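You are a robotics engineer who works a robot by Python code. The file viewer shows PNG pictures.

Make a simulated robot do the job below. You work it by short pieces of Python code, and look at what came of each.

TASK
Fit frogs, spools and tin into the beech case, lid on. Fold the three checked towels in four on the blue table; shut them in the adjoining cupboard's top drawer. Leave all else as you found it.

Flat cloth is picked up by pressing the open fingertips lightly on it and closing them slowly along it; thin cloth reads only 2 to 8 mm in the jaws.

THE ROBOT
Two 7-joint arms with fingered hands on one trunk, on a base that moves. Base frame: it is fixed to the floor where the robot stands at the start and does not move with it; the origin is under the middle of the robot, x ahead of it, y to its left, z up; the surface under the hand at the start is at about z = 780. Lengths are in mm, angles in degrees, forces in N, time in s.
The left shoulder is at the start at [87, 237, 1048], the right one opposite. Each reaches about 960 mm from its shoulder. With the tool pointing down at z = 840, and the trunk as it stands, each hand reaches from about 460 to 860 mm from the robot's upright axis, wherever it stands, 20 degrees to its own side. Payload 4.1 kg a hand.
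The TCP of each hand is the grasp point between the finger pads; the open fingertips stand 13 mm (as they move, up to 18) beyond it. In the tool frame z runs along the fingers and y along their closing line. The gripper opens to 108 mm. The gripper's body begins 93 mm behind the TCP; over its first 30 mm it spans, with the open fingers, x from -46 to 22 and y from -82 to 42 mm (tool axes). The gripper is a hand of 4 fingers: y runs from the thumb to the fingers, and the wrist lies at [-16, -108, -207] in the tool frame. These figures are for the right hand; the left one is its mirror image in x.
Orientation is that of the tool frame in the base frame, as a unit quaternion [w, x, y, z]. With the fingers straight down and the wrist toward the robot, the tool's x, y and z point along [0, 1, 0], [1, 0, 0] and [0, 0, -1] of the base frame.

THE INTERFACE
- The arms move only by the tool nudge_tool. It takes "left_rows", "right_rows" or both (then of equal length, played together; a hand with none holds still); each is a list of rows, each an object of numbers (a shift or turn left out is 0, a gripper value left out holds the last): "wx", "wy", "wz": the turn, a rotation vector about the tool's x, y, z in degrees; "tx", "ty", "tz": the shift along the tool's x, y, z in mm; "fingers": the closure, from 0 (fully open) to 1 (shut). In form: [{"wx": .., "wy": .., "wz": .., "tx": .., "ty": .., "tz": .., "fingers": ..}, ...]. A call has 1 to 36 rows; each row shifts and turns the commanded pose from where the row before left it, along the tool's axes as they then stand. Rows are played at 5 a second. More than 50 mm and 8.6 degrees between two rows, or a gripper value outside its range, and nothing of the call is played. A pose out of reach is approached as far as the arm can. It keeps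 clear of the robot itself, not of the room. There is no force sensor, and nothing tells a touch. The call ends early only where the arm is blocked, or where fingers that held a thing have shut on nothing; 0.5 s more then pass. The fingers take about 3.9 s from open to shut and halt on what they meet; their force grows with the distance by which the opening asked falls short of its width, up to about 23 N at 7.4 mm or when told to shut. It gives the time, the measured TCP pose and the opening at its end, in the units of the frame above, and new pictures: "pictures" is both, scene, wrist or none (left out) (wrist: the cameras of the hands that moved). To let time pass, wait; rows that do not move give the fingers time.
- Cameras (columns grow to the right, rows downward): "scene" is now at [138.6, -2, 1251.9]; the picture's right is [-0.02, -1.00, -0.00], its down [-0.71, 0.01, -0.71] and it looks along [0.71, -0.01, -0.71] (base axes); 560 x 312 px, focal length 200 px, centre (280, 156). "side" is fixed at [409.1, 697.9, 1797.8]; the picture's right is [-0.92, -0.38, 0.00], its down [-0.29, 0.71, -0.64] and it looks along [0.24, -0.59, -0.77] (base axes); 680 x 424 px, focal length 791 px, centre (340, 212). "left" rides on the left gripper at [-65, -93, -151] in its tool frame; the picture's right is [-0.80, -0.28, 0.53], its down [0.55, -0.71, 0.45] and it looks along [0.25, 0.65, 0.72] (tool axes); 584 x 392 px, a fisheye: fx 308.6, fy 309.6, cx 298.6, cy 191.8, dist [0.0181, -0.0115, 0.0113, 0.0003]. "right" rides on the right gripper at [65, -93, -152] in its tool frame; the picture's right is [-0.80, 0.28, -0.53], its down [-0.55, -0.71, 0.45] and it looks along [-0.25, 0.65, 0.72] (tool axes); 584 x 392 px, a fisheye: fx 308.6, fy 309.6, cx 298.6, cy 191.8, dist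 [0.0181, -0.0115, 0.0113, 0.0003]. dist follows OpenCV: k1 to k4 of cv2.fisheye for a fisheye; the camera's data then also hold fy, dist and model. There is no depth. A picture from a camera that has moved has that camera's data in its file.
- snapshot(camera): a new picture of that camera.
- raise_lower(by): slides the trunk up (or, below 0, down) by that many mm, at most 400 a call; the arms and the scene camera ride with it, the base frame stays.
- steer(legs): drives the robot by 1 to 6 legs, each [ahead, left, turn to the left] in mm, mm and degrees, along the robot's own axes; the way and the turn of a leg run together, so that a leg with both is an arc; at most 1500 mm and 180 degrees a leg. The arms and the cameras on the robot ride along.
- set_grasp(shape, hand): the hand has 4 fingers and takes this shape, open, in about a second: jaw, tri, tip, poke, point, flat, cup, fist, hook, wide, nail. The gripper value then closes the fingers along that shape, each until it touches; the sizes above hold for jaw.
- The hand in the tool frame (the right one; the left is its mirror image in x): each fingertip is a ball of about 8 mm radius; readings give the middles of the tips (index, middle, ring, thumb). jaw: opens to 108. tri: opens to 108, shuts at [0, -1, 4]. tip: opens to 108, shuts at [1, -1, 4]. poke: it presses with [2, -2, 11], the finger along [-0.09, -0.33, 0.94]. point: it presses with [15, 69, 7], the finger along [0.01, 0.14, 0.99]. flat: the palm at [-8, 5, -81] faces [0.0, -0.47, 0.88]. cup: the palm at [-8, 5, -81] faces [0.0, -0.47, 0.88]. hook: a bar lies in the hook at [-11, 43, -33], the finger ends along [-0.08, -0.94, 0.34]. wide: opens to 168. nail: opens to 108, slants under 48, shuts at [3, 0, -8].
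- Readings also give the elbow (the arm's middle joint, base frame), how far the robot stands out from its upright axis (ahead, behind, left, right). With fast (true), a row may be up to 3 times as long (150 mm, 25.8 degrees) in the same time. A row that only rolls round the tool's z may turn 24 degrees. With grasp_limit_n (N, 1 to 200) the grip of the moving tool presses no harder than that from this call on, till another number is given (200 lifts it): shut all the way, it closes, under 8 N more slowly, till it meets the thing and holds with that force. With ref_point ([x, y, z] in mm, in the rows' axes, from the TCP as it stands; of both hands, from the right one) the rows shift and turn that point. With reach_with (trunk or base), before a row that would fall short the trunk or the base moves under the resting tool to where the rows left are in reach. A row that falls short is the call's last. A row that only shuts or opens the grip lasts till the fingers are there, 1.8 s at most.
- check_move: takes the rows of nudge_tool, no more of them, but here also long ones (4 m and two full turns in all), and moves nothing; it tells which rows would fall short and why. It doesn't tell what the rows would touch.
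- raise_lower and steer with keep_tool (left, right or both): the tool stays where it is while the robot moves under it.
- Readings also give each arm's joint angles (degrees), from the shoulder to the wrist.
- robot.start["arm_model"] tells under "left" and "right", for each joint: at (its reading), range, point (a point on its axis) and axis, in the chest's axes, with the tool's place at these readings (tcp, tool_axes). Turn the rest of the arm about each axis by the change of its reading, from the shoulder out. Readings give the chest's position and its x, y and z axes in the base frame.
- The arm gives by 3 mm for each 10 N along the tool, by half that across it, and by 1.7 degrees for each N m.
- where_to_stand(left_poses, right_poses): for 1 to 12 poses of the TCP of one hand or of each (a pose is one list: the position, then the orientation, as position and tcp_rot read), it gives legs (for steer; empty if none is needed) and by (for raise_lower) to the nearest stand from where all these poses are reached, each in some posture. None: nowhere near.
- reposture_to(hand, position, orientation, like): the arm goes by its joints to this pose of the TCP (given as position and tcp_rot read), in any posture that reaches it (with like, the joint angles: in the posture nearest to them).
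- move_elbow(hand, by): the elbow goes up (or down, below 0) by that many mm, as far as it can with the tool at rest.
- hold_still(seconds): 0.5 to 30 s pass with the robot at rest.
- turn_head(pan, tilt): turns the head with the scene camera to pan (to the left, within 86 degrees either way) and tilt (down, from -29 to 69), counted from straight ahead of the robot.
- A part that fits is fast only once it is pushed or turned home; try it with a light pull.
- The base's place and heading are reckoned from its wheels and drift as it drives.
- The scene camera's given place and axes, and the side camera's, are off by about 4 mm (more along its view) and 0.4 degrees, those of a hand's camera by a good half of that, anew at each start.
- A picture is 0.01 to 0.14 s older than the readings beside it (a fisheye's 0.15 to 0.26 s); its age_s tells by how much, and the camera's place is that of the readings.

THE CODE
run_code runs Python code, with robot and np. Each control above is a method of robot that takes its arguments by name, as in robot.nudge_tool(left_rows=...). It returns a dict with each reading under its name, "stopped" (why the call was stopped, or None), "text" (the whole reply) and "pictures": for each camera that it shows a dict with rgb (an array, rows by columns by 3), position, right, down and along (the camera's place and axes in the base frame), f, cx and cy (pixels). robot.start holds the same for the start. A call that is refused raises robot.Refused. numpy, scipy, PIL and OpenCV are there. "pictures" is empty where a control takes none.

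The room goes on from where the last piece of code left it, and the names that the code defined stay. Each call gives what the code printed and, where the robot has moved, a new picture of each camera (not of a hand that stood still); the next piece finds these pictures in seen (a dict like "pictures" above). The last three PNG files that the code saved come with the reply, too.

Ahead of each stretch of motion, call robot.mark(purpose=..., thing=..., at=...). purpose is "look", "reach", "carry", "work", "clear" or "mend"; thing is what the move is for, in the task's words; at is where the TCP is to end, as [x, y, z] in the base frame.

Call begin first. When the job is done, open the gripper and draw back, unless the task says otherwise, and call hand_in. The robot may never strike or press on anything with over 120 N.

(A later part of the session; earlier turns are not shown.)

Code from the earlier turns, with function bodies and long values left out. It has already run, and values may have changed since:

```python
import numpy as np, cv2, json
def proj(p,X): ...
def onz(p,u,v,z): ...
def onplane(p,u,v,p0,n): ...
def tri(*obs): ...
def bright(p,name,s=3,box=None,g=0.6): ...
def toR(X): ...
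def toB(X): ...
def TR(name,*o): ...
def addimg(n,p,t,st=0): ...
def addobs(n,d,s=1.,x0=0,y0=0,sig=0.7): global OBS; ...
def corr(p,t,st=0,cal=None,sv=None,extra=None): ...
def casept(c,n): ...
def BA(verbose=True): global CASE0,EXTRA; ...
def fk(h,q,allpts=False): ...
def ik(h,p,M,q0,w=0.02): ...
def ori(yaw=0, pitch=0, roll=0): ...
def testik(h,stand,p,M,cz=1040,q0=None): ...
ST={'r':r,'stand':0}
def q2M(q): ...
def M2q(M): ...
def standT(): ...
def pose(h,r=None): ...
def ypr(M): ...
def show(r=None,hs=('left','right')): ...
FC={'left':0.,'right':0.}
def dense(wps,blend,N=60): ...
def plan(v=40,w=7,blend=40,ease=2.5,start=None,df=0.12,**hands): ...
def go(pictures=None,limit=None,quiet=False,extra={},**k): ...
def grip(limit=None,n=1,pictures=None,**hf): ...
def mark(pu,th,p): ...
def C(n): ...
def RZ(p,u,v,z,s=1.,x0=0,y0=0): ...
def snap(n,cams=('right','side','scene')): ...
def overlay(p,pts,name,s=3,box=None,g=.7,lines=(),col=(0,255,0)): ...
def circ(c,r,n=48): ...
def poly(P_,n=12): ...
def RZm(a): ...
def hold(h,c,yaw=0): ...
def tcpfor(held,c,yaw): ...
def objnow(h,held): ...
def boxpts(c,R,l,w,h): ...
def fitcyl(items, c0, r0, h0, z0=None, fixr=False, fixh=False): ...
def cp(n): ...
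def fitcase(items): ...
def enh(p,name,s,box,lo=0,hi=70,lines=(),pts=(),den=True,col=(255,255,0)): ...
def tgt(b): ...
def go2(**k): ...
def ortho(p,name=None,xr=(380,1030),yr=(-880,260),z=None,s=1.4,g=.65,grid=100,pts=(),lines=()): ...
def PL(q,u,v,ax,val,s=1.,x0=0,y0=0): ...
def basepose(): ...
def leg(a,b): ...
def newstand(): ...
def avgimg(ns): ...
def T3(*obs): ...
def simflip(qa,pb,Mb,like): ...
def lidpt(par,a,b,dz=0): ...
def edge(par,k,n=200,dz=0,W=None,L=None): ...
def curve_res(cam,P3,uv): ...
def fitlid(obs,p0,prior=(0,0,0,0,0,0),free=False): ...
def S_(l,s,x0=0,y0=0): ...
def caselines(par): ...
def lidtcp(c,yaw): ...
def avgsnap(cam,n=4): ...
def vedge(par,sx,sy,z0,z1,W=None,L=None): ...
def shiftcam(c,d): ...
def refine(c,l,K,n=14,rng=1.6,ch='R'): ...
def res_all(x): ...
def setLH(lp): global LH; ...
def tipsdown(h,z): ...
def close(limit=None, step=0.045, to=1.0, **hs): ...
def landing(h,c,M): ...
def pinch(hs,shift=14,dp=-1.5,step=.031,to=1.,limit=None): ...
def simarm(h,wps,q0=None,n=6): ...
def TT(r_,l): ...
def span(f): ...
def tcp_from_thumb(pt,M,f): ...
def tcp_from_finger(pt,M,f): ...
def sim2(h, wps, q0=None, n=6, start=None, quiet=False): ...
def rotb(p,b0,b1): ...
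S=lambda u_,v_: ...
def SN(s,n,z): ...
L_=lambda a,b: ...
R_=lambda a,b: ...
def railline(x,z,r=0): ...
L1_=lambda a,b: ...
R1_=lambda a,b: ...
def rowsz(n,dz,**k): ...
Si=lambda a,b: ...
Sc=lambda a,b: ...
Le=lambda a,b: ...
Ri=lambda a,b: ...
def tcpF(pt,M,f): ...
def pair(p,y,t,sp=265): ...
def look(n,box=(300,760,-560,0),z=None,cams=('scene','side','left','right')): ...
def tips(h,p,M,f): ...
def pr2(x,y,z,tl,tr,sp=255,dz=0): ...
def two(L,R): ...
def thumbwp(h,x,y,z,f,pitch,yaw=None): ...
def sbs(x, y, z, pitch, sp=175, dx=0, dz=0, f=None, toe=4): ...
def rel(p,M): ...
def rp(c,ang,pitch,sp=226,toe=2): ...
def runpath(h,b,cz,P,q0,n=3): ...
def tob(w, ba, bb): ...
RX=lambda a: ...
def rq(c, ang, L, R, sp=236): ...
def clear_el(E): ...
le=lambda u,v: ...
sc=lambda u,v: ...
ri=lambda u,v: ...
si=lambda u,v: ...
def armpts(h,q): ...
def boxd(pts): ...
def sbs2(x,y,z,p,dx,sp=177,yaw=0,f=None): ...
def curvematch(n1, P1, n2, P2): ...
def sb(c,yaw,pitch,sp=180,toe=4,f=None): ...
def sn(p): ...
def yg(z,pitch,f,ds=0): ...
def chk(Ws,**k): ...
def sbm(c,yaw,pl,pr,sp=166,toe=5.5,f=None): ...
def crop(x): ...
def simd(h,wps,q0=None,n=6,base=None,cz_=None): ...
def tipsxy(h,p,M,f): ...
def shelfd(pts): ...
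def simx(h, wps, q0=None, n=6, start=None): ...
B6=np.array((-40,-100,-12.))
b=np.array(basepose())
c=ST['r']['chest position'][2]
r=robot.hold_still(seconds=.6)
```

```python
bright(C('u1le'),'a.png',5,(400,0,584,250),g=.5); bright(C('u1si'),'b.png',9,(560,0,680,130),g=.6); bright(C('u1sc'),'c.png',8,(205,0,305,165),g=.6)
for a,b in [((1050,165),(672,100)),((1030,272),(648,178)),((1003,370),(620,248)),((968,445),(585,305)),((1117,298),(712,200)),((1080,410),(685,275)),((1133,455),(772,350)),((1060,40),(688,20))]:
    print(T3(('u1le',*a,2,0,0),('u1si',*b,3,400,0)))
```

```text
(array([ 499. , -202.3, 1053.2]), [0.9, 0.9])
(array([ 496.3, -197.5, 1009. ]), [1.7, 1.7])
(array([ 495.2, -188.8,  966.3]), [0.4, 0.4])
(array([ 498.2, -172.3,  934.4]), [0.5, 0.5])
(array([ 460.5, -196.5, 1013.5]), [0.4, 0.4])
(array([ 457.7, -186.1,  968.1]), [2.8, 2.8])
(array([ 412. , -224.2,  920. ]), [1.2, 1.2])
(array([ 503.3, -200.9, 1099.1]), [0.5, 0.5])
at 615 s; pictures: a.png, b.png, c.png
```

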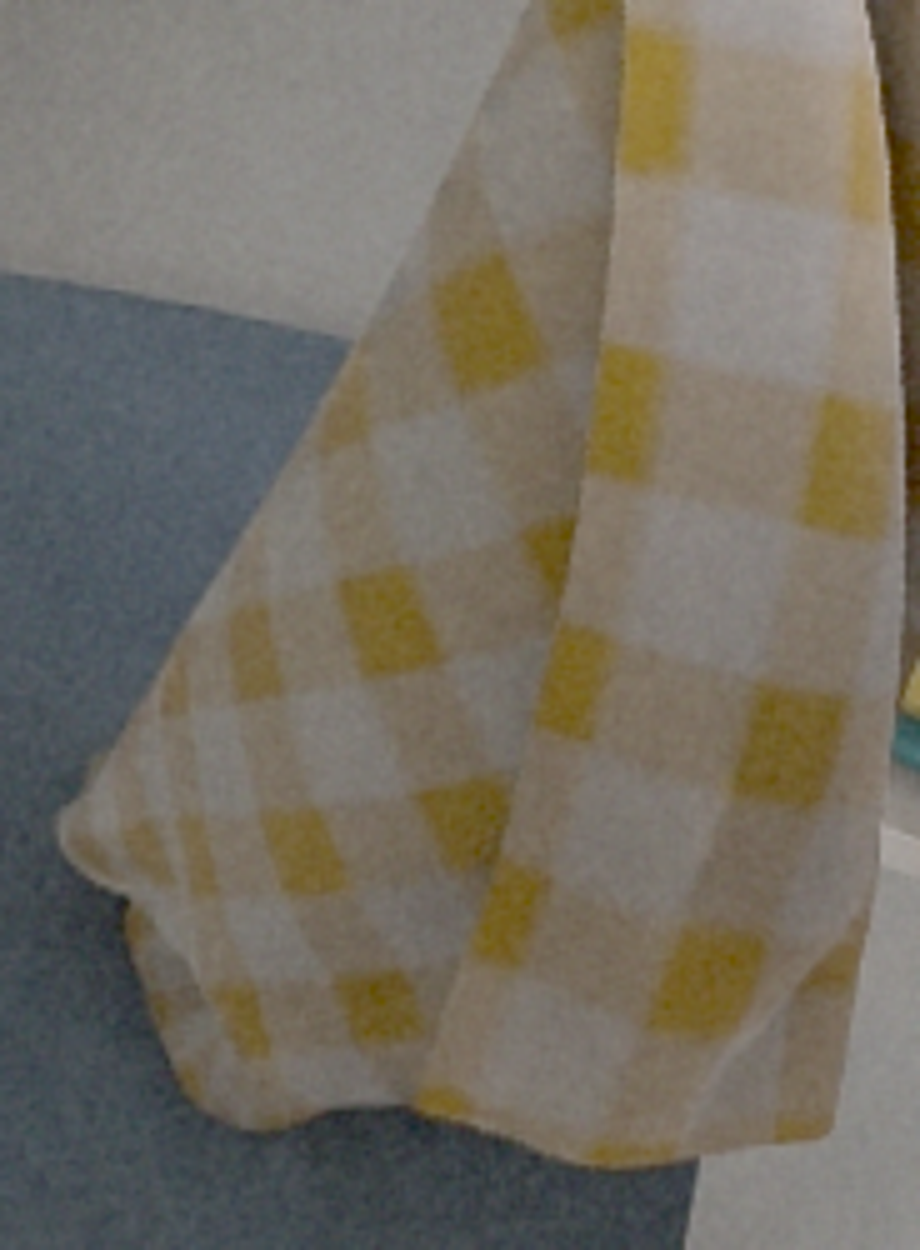

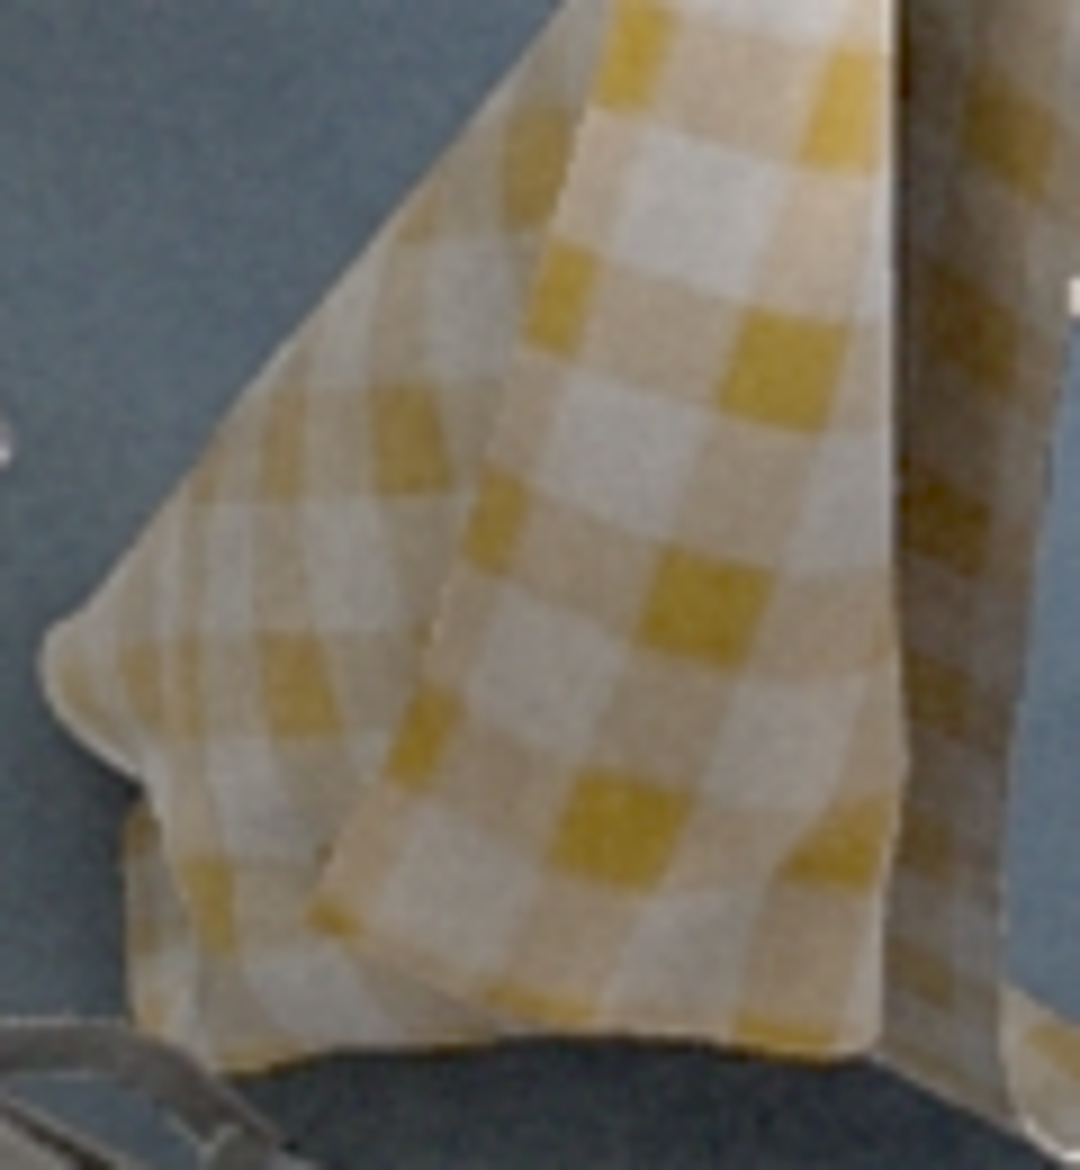

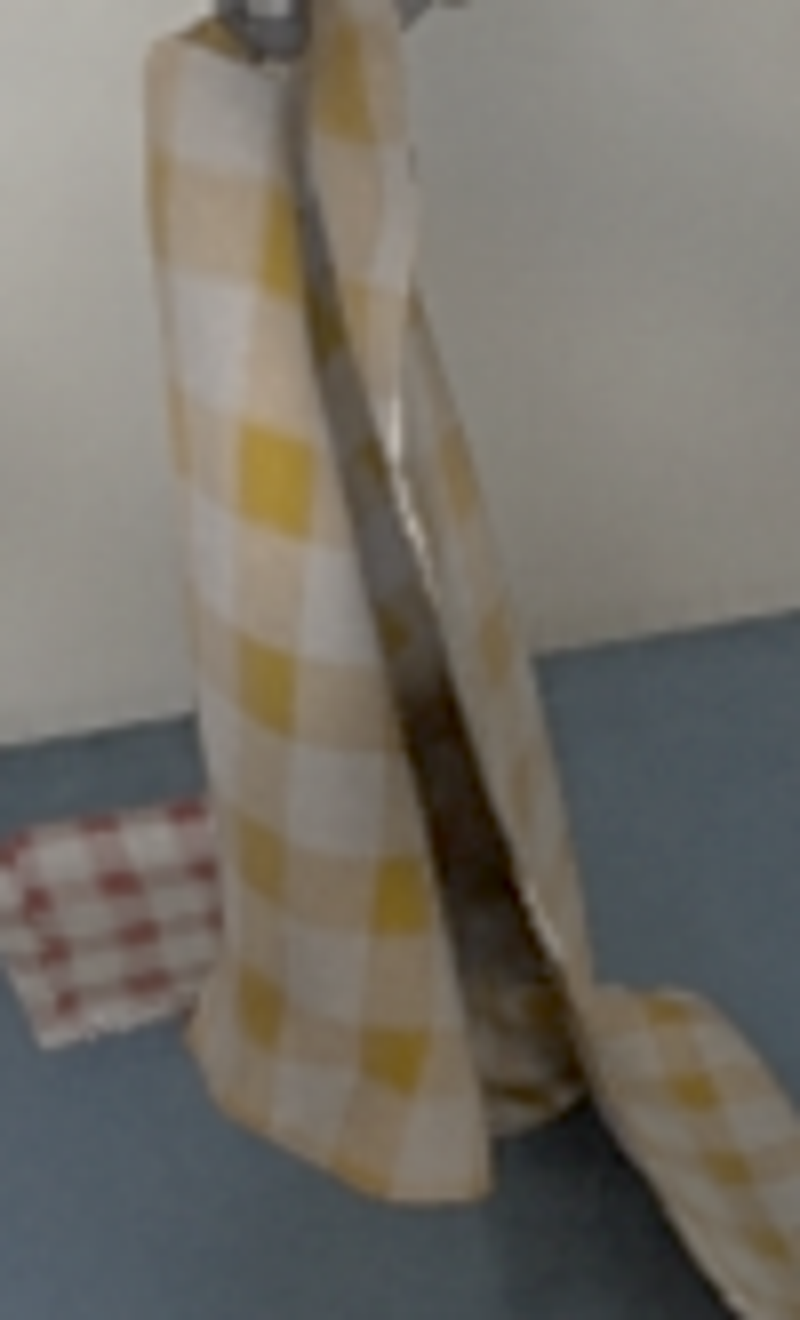

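```python
for a,b in [((487,320),(530,165)),((390,620),(412,440)),((305,850),(298,685)),((380,1005),(330,900)),((252,650),(282,445)),((245,1020),(212,905)),((65,835),(45,665))]:
    print(T3(('u1le',*a,5,400,0),('u1si',*b,9,560,0)))
b=np.array(basepose()); c=ST['r']['chest position'][2]
for yaw,rl,pt in ((-90,-50,0),(-90,-60,0),(-80,-55,0),(-75,-60,10),(-90,-50,15)):
    M=ori(yaw,pt,rl); g=np.array([472,-188,968.]); print(yaw,rl,pt,M.round(2).T.tolist())
    simx('left',[(b,c,(600,-110,1030),ori(-60,5,-35)),(b,c,g-M[:,2]*70,M),(b,c,g,M)])
```

```text
(array([ 524.4, -232. , 1051. ]), [0.2, 0.2])
(array([ 532.8, -239.5,  984.3]), [1.0, 1.0])
(array([ 541.3, -245.4,  918.4]), [0.8, 0.8])
(array([ 514.8, -227.6,  895.7]), [3.8, 3.8])
(array([ 563.1, -257.4,  956.2]), [0.9, 0.9])
(array([ 546.7, -250.6,  856.2]), [0.5, 0.5])
(array([ 635.7, -349.3,  804.3]), [0.5, 0.5])
-90 -50 0 [[0.64, 0.0, -0.77], [0.0, -1.0, 0.0], [-0.77, -0.0, -0.64]]
left [ 600 -110 1030] q [ 120.   63. -132.   87.   10.   51.  132.] e 0.0 el [ 389.  264. 1245.] shelf 235 box 831 q6 [25. 51.]
left [ 526. -188. 1013.] q [ 112.   43. -127.   70.   14.   82.  129.] e 0.0 el [ 447.  142. 1202.] shelf 237 box 758 q6 [57. 82.]
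left [ 472. -188.  968.] q [ 112.   47. -126.   86.   12.   69.  126.] e 0.0 el [ 442.  170. 1204.] shelf 276 box 708 q6 [69. 80.]
-90 -60 0 [[0.5, 0.0, -0.87], [0.0, -1.0, 0.0], [-0.87, -0.0, -0.5]]
left [ 600 -110 1030] q [ 120.   63. -132.   87.   10.   51.  132.] e 0.0 el [ 389.  264. 1245.] shelf 235 box 831 q6 [25. 51.]
left [ 533. -188. 1003.] q [ 107.   40. -127.   64.   19.   89.  132.] e 0.0 el [ 461.  128. 1167.] shelf 241 box 764 q6 [58. 89.]
left [ 472. -188.  968.] q [ 108.   45. -126.   83.   17.   76.  129.] e 0.0 el [ 454.  161. 1180.] shelf 305 box 712 q6 [76. 87.]
-80 -55 0 [[0.56, 0.1, -0.82], [0.17, -0.98, 0.0], [-0.81, -0.14, -0.57]]
left [ 600 -110 1030] q [ 120.   63. -132.   87.   10.   51.  132.] e 0.0 el [ 389.  264. 1245.] shelf 235 box 831 q6 [25. 51.]
left [ 528. -178. 1008.] q [ 111.   49. -127.   78.   18.   74.  133.] e 0.0 el [ 442.  180. 1201.] shelf 241 box 772 q6 [55. 74.]
left [ 472. -188.  968.] q [ 111.   52. -126.   93.   16.   61.  130.] e 0.0 el [ 438.  200. 1200.] shelf 293 box 716 q6 [61. 72.]
-75 -60 10 [[0.52, -0.02, -0.85], [0.25, -0.95, 0.17], [-0.81, -0.31, -0.49]]
left [ 600 -110 1030] q [ 120.   63. -132.   87.   10.   51.  132.] e 0.0 el [ 389.  264. 1245.] shelf 235 box 831 q6 [25. 51.]
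left [ 529. -166. 1002.] q [ 105.   55. -122.   85.   23.   68.  126.] e 0.0 el [ 442.  223. 1173.] shelf 248 box 784 q6 [54. 68.]
left [ 472. -188.  968.] q [ 104.   56. -120.   98.   23.   56.  121.] e 0.0 el [ 440.  236. 1167.] shelf 330 box 724 q6 [56. 66.]
-90 -50 15 [[0.64, -0.2, -0.74], [0.0, -0.97, 0.26], [-0.77, -0.17, -0.62]]
left [ 600 -110 1030] q [ 120.   63. -132.   87.   10.   51.  132.] e 0.0 el [ 389.  264. 1245.] shelf 235 box 831 q6 [25. 51.]
left [ 526. -176. 1011.] q [ 106.   49. -120.   76.   18.   78.  118.] e 0.0 el [ 452.  185. 1175.] shelf 244 box 774 q6 [56. 78.]
left [ 472. -188.  968.] q [ 105.   52. -119.   90.   17.   66.  114.] e 0.0 el [ 449.  204. 1170.] shelf 307 box 718 q6 [66. 76.]
at 615 s; pictures: none, as the robot has not moved
```

```python
Mg=ori(-76,9,-60)
def tcp_from_index(h,pt,M,f): return np.array(pt,float)-(tips(h,np.zeros(3),M,f)[:2].mean(0))
g0=tcp_from_index('left',(528,-209,974),Mg,.58); print(g0,tips('left',g0,Mg,.58).round())
mark('reach','yellow checked towel',(472,-190,968))
go2(left=[((590,-130,990),ori(-62,7,-48),.45),(g0,Mg,.58)],v=22,blend=25)
look('u2')
bright(C('u2sc'),'a.png',6,(170,0,330,170)); bright(C('u2si'),'b.png',5,(500,0,680,150)); bright(C('u2le'),'c.png',2,g=.5)
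```

```text
[ 523.7 -178.4  971.6] [[ 523. -209.  982.]
 [ 533. -209.  966.]
 [ 546. -208.  952.]
 [ 516. -150.  964.]]
left [ 525.1 -177.7  970.6] ypr [-75.6   8.8 -60.3] w 45.8 q [ 100.4   54.1 -115.2   84.8   16.7   65.4  128.8] elb [ 440.2  219.2 1145. ]
t 618.6 stopped None chest [ -34.4  -96.6 1017.6]
at 619 s; pictures: scene, left, side, a.png, b.png, c.png
```

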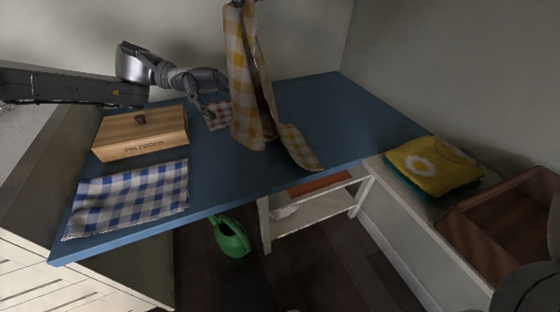

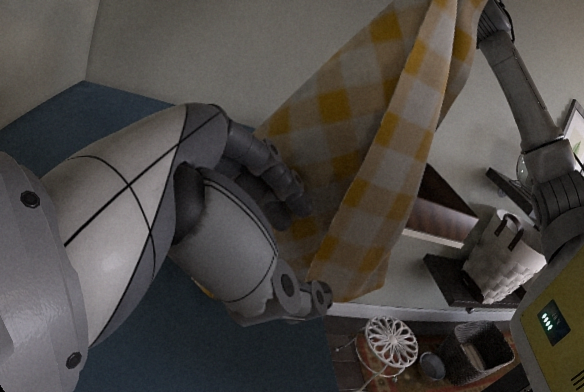

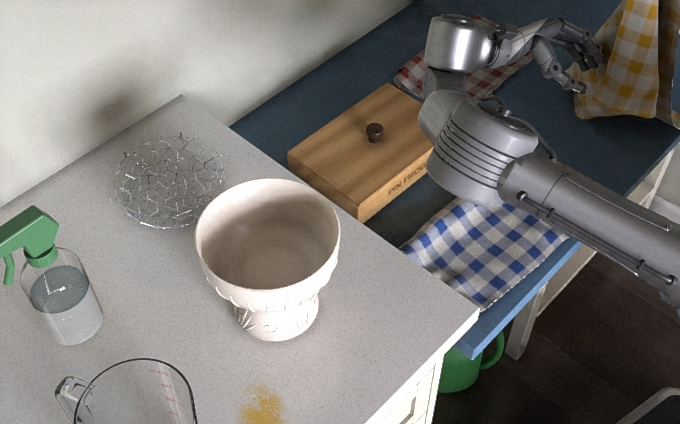

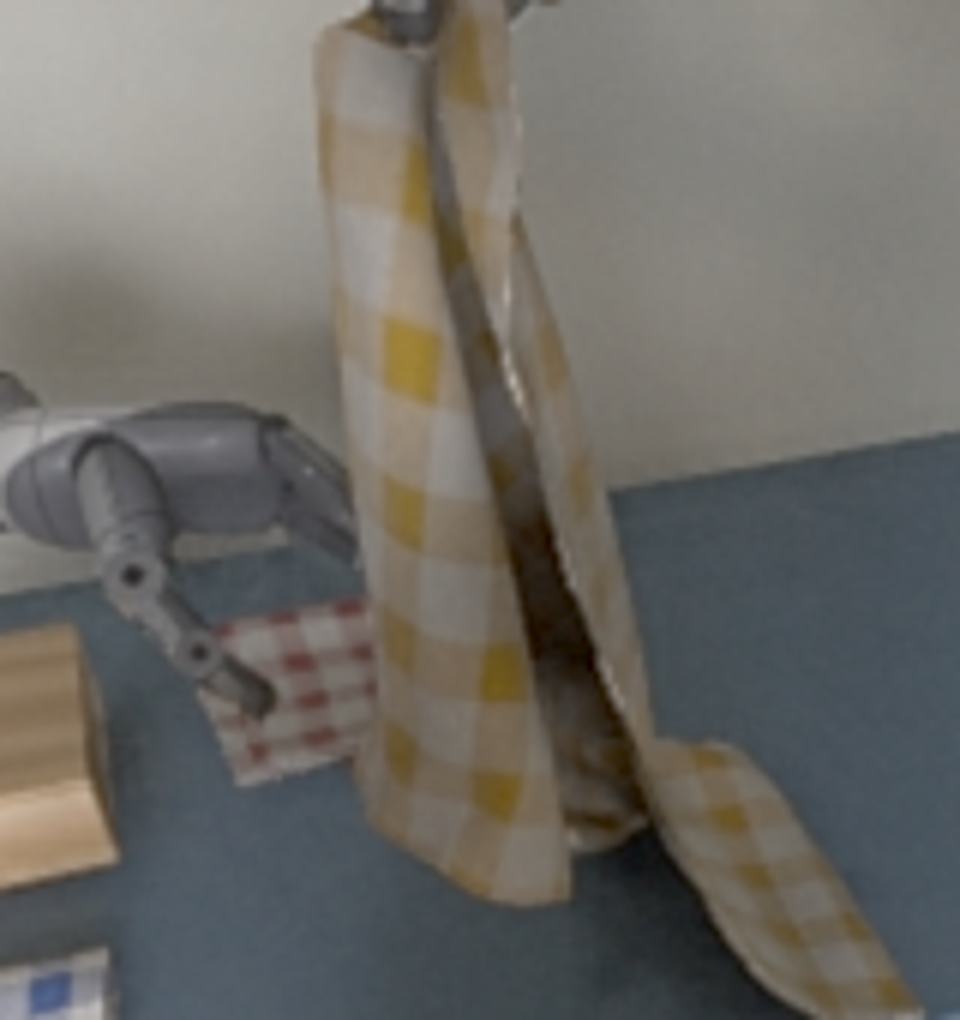

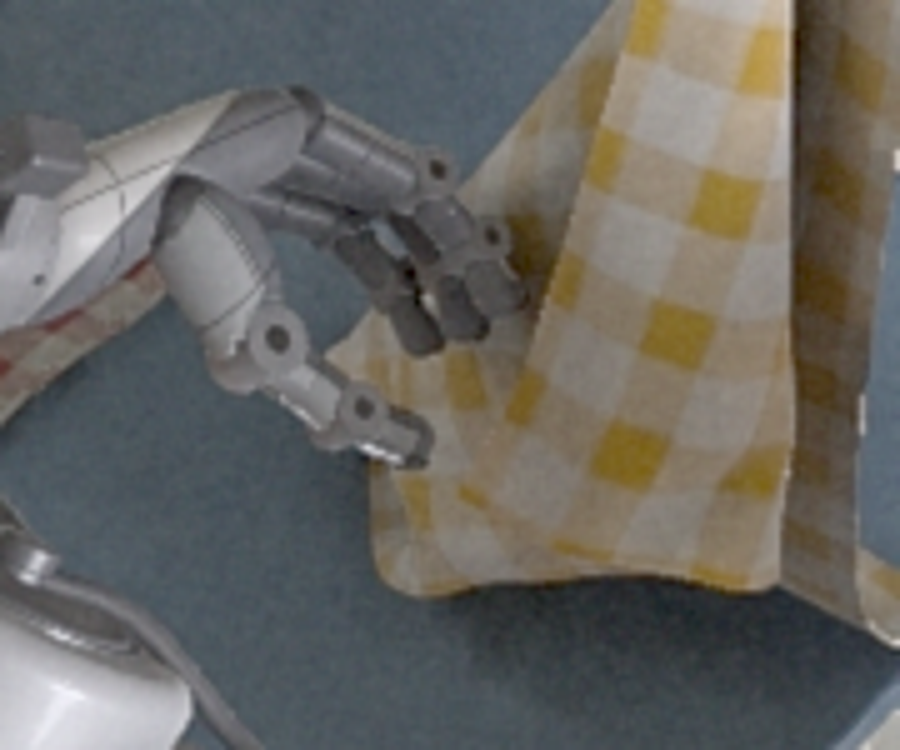

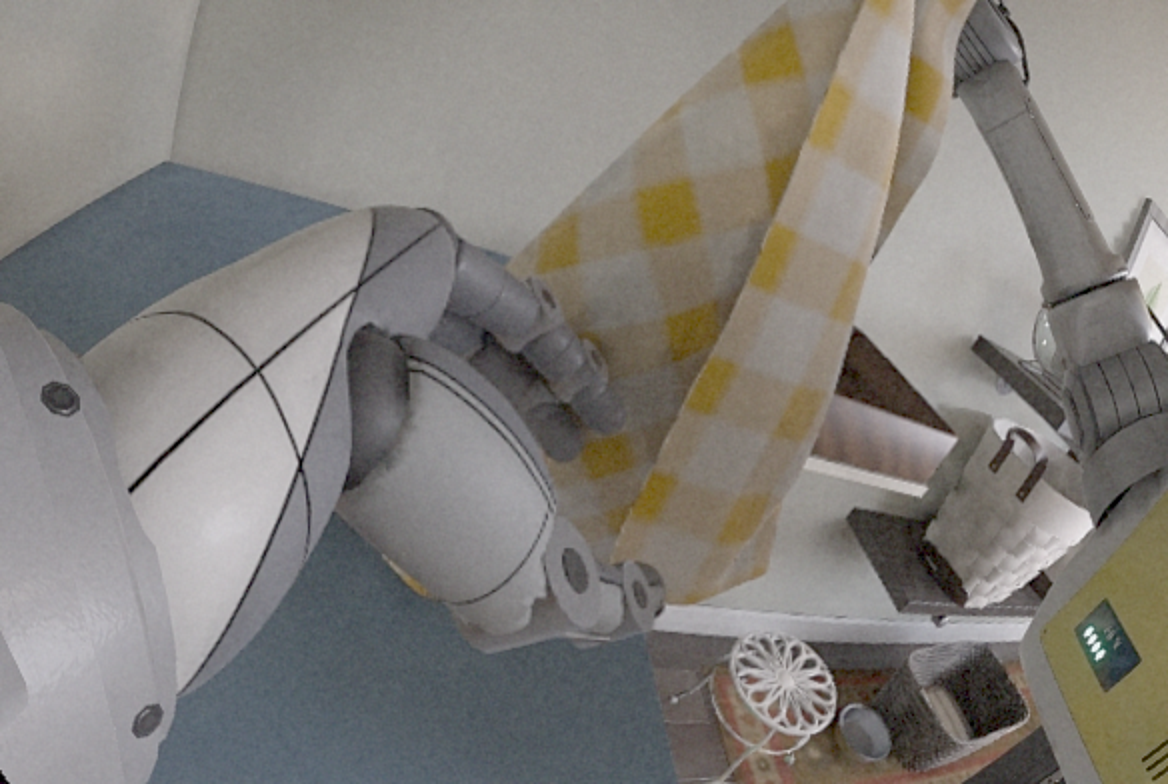

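```python
for a,b in [((655,497),(525,395)),((708,385),(565,283)),((605,412),(508,291)),((561,440),(468,322)),((742,520),(628,455)),((608,458),(463,385)),((692,332),(535,240))]:
    print(T3(('u2le',*a,2,0,0),('u2si',*b,5,500,0)))
print(tips('left',*pose('left'),FC['left']).round())
```

```text
(array([ 502.1, -195.2,  965.6]), [0.2, 0.2])
(array([ 502.8, -200. , 1008.7]), [1.2, 1.2])
(array([ 525. , -214.6,  982.4]), [0.5, 0.5])
(array([ 534.7, -214.8,  965.4]), [0.4, 0.4])
(array([ 464.3, -195. ,  963.3]), [0.3, 0.3])
(array([ 521.6, -195.2,  967.8]), [7.8, 7.8])
(array([ 516. , -198.1, 1022.3]), [3.6, 3.6])
[[ 525. -208.  981.]
 [ 534. -208.  965.]
 [ 547. -207.  951.]
 [ 517. -149.  963.]]
at 619 s; pictures: none, as the robot has not moved
```

```python
p,M=pose('left')
go2(left=[(p+[-48,0,0],Mg,.58),(p+[-47,-10,1],Mg,1.)],v=[12,4],blend=4,df=.06,limit=200)
r=robot.hold_still(seconds=.5); ST['r']=r; show()
look('u3')
bright(C('u3sc'),'a.png',6,(170,0,330,170)); bright(C('u3si'),'b.png',5,(500,0,680,150)); bright(C('u3le'),'c.png',2,g=.5)
```

```text
left [ 478.3 -187.6  971.9] ypr [-75.7   9.2 -60. ] w 0.0 q [ 101.9   57.2 -114.6   96.1   17.    57.1  127.4] elb [ 430.8  236.  1157. ]
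t 623.5 stopped None chest [ -34.6  -96.5 1017.5]
left [ 478.3 -187.6  971.8] ypr [-75.7   9.1 -60. ] w 0.0 q [ 101.9   57.2 -114.6   96.1   17.    57.1  127.4] elb [ 430.8  236.  1157. ]
right [ 479.3 -239.7 1173.8] ypr [92.2 27.1 -0.2] w 7.0 q [ 124.5   63.4 -111.6   88.6   10.8   64.9   94.5] elb [ 184.5 -590.7 1271. ]
t 624.0 stopped None chest [ -34.6  -96.5 1017.5]
at 624 s; pictures: scene, left, side, a.png, b.png, c.png
```

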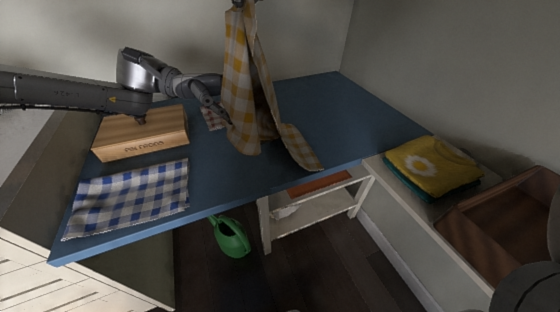

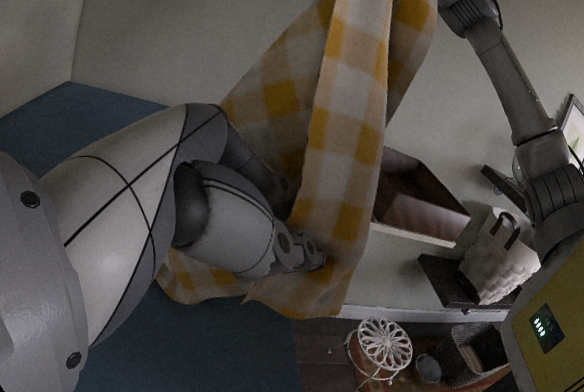

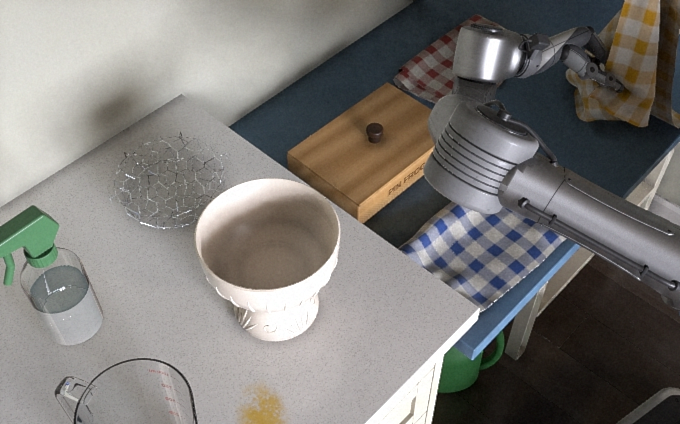

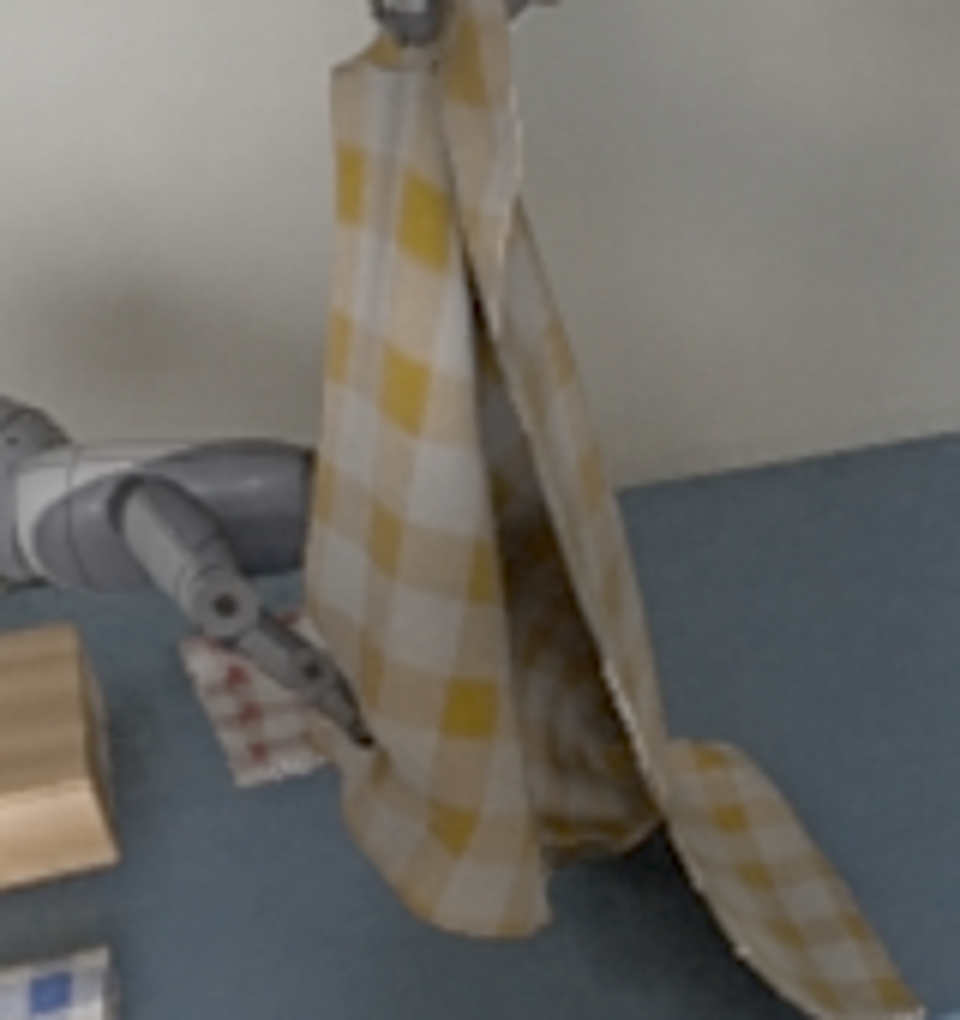

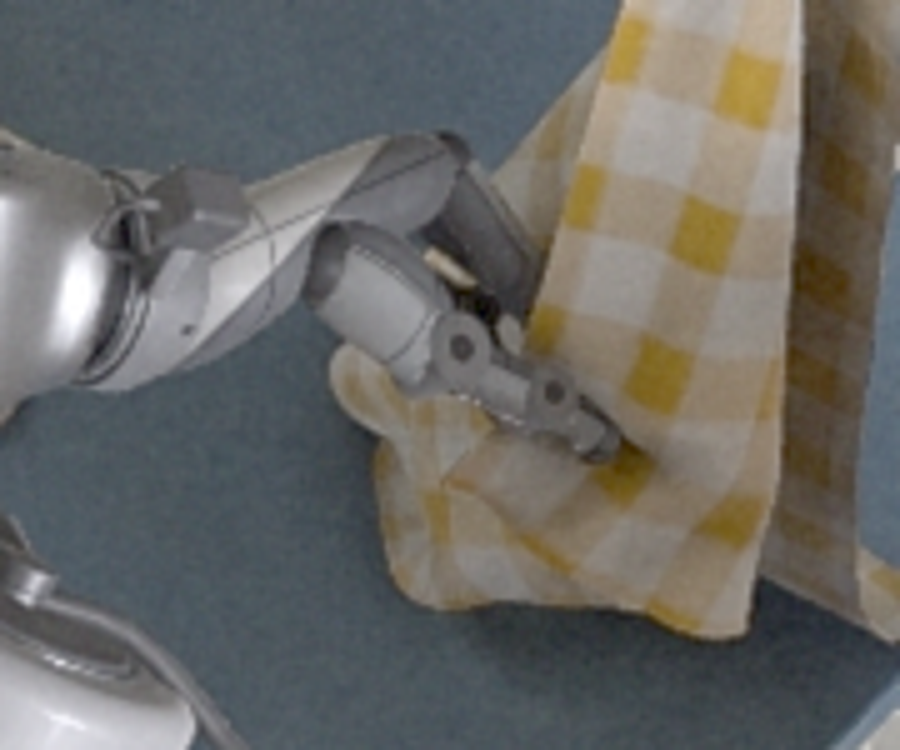

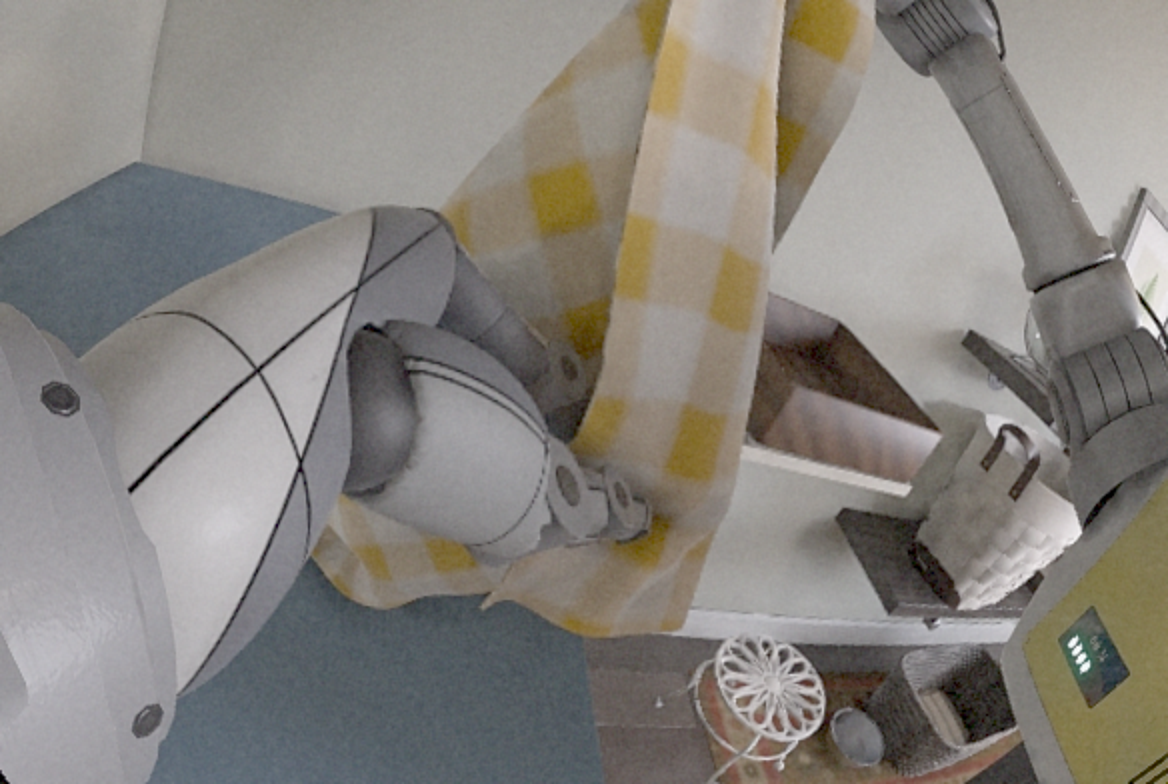

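```python
b=np.array(basepose()); c=ST['r']['chest position'][2]
L=[((560,-178,1010),ori(-80,10,-35)),((620,-150,1130),ori(-86,12,0)),((629,-118,1250),ori(-90,14,24))]
R=[((455,-215,1190),ori(91,26,0)),((425,-165,1218),ori(90,23,0)),((398,-124,1250),ori(90,18,0))]
simx('left',[(b,c,*w) for w in L]); simx('right',[(b,c,*w) for w in R])
mark('carry','yellow checked towel',L[-1][0])
go2(left=L,right=R,v=24,blend=40)
r=robot.hold_still(seconds=.8); ST['r']=r
look('u4')
bright(C('u4sc'),'a.png',4,(130,0,350,220)); bright(C('u4si'),'b.png',3,(400,0,680,260)); bright(C('u4le'),'c.png',2,g=.5)
```

```text
left [ 560 -178 1010] q [ 110.   55. -118.   81.    7.   60.  124.] e 0.0 el [ 433.  217. 1202.] shelf 262 box 738 q6 [58. 60.]
left [ 620 -150 1130] q [ 125.   59. -119.   76.   -7.   55.  118.] e 0.0 el [ 382.  230. 1276.] shelf 134 box 794 q6 [55. 59.]
left [ 629 -118 1250] q [ 136.   65. -119.   75.  -16.   50.  114.] e 0.0 el [ 330.  260. 1315.] shelf 130 box 851 q6 [50. 54.]
right [ 455 -215 1190] q [ 127.   63. -112.   92.   11.   61.   98.] e 0.0 el [ 186. -576. 1286.] shelf 121 box 394 q6 [61. 65.]
right [ 425 -165 1218] q [ 134.   60. -112.   95.   10.   57.  105.] e 0.0 el [ 176. -551. 1317.] shelf 101 box 411 q6 [57. 61.]
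right [ 398 -124 1250] q [ 142.   56. -112.   92.   10.   59.  112.] e 0.0 el [ 165. -512. 1350.] shelf 98 box 443 q6 [57. 59.]
left [ 629.1 -119.2 1249.8] ypr [-90.3  13.9  23.9] w 0.0 q [ 137.9   64.7 -118.8   75.2  -16.8   50.4  114.1] elb [ 315.4  250.7 1318. ]
right [ 398.5 -124.1 1250.1] ypr [90.1 17.9  0. ] w 7.0 q [ 142.7   57.1 -112.3   92.8    9.4   58.4  112.8] elb [ 149.6 -522.6 1350. ]
t 628.3 stopped None chest [ -35.1  -95.9 1017. ]
at 630 s; pictures: scene, right, left, side, a.png, b.png, c.png
```

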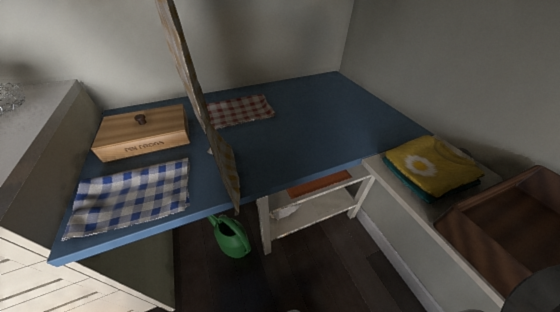

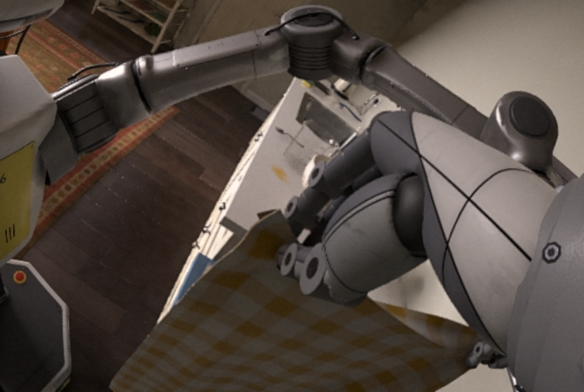

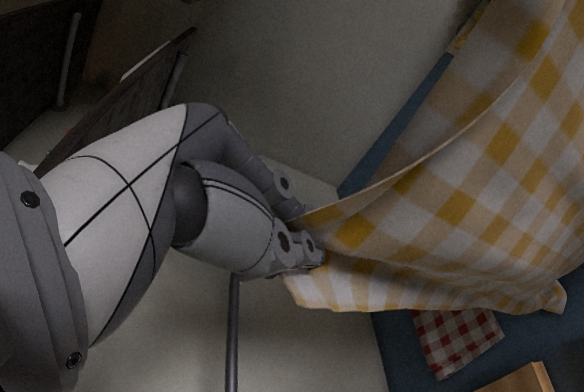

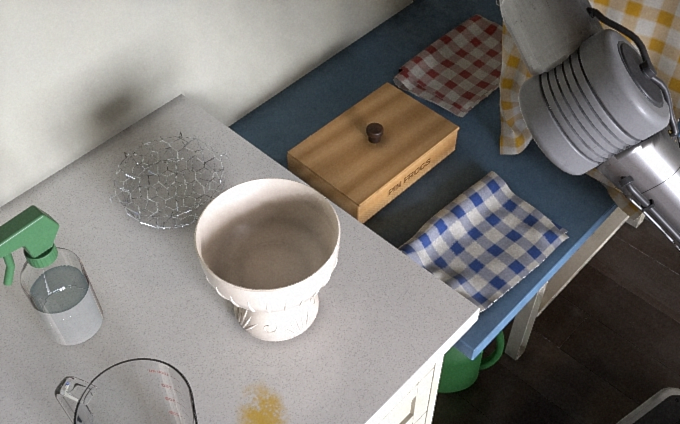

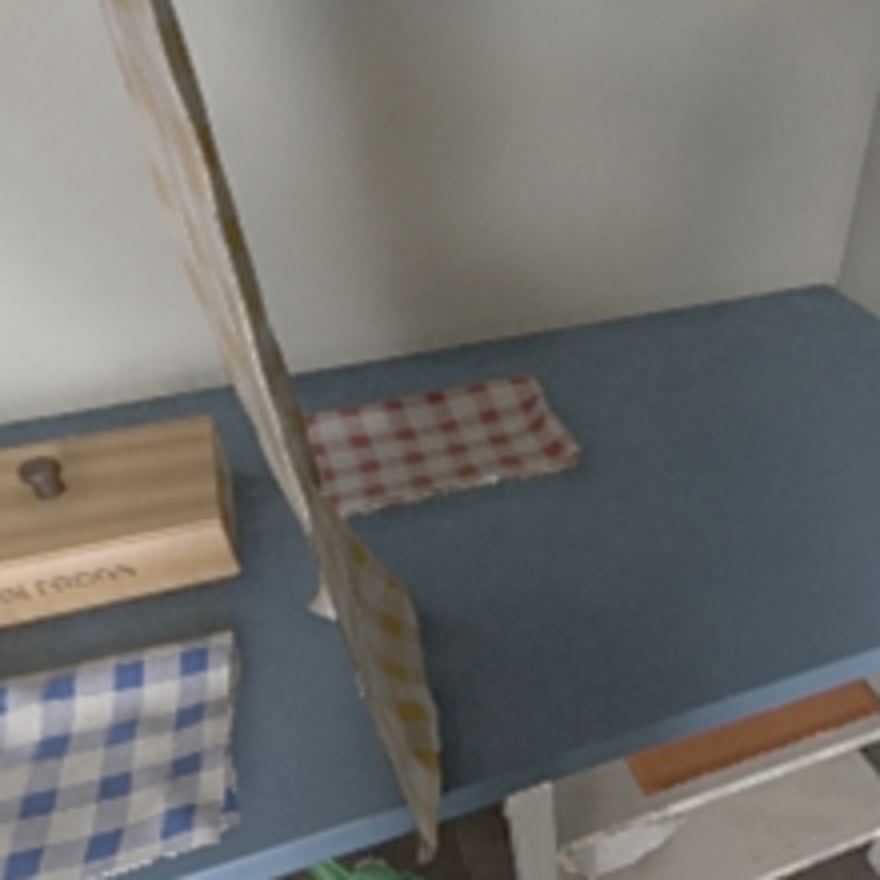

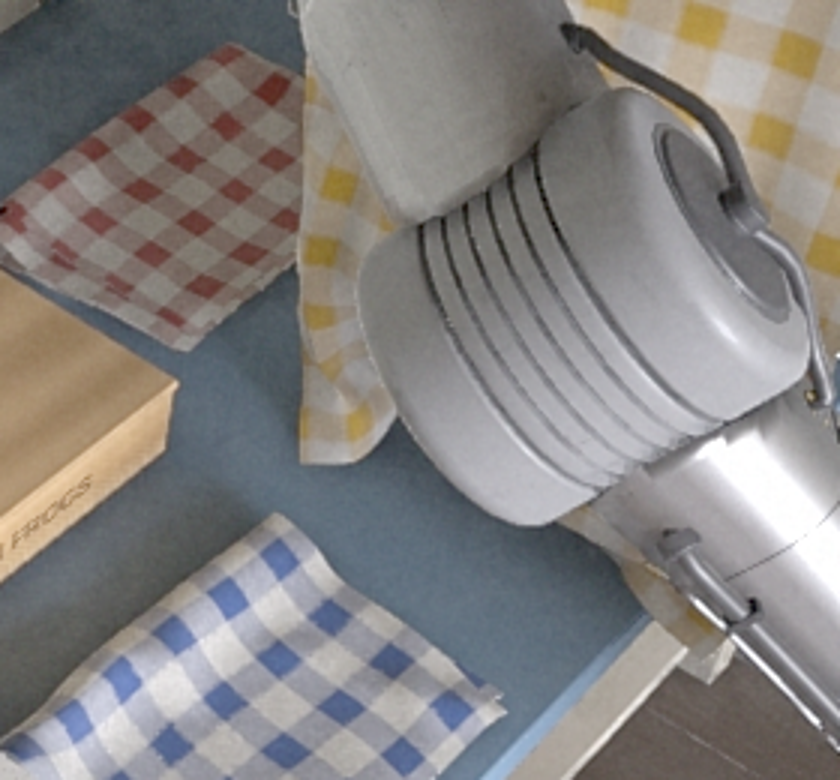

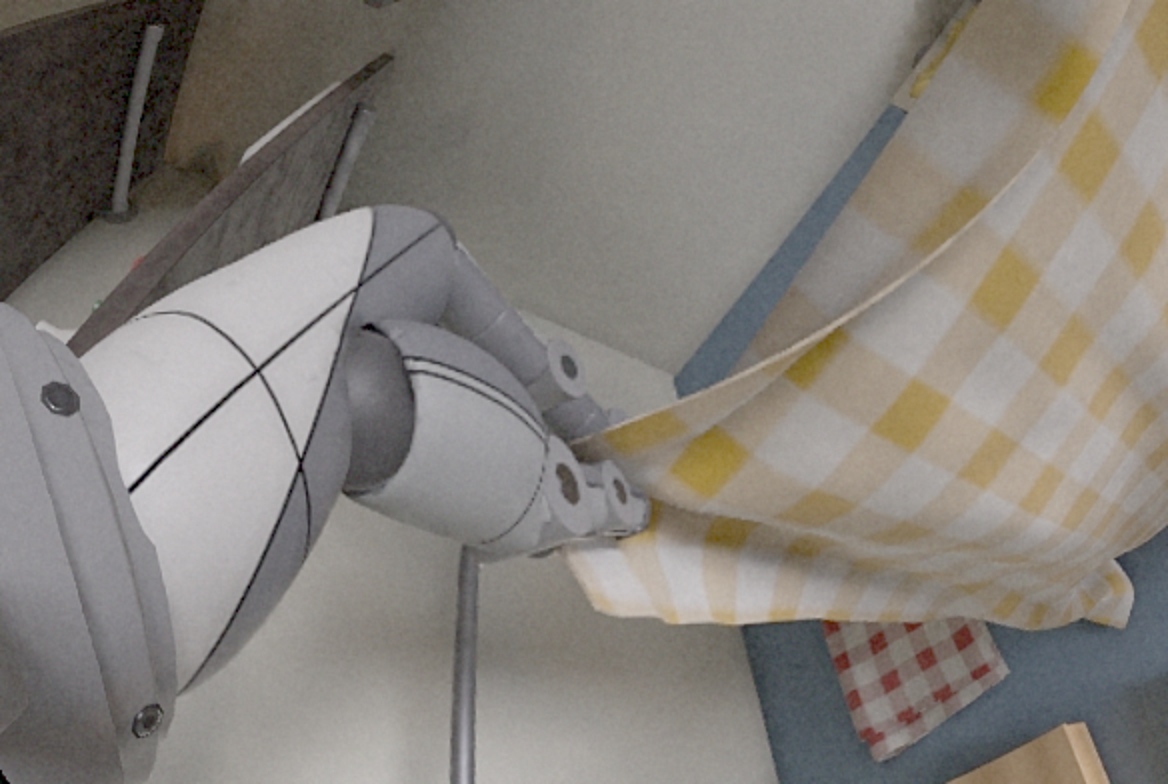

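```python
print(T3(('u4sc',310,606,4,130,0),('u4si',302,462,3,400,0),('u4le',1127,627,2,0,0)))
print(T3(('u4sc',335,620,4,130,0),('u4si',352,463,3,400,0)))
print(T3(('u4sc',425,860,4,130,0),('u4si',710,652,3,400,0)))
for z in(783,795,810): print(z,[RZ(C('u4sc'),a,b_,z,4,130,0).round() for a,b_ in((350,525),(405,588),(420,650),(440,730),(438,830),(425,860))])
bright(C('u4sc'),'a.png',9,(185,110,265,225),g=.5); bright(C('u4ri'),'b.png',2,g=.5);bright(C('u4si'),'c.png',6,(480,90,680,250),g=.5)
```

```text
(array([ 604.2, -106.3,  788.4]), [0.2, 3.5, 3.4])
(array([ 584., -123.,  788.]), [2.0, 2.0])
(array([ 357.3, -139.6,  786.5]), [1.5, 1.5])
783 [array([ 705., -154.,  783.]), array([ 604., -181.,  783.]), array([ 530., -176.,  783.]), array([ 450., -172.,  783.]), array([ 375., -151.,  783.]), array([ 358., -139.,  783.])]
795 [array([ 688., -153.,  795.]), array([ 590., -180.,  795.]), array([ 519., -175.,  795.]), array([ 441., -171.,  795.]), array([ 367., -151.,  795.]), array([ 351., -139.,  795.])]
810 [array([ 667., -153.,  810.]), array([ 573., -179.,  810.]), array([ 504., -174.,  810.]), array([ 429., -170.,  810.]), array([ 358., -151.,  810.]), array([ 342., -139.,  810.])]
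at 630 s; pictures: a.png, b.png, c.png
```

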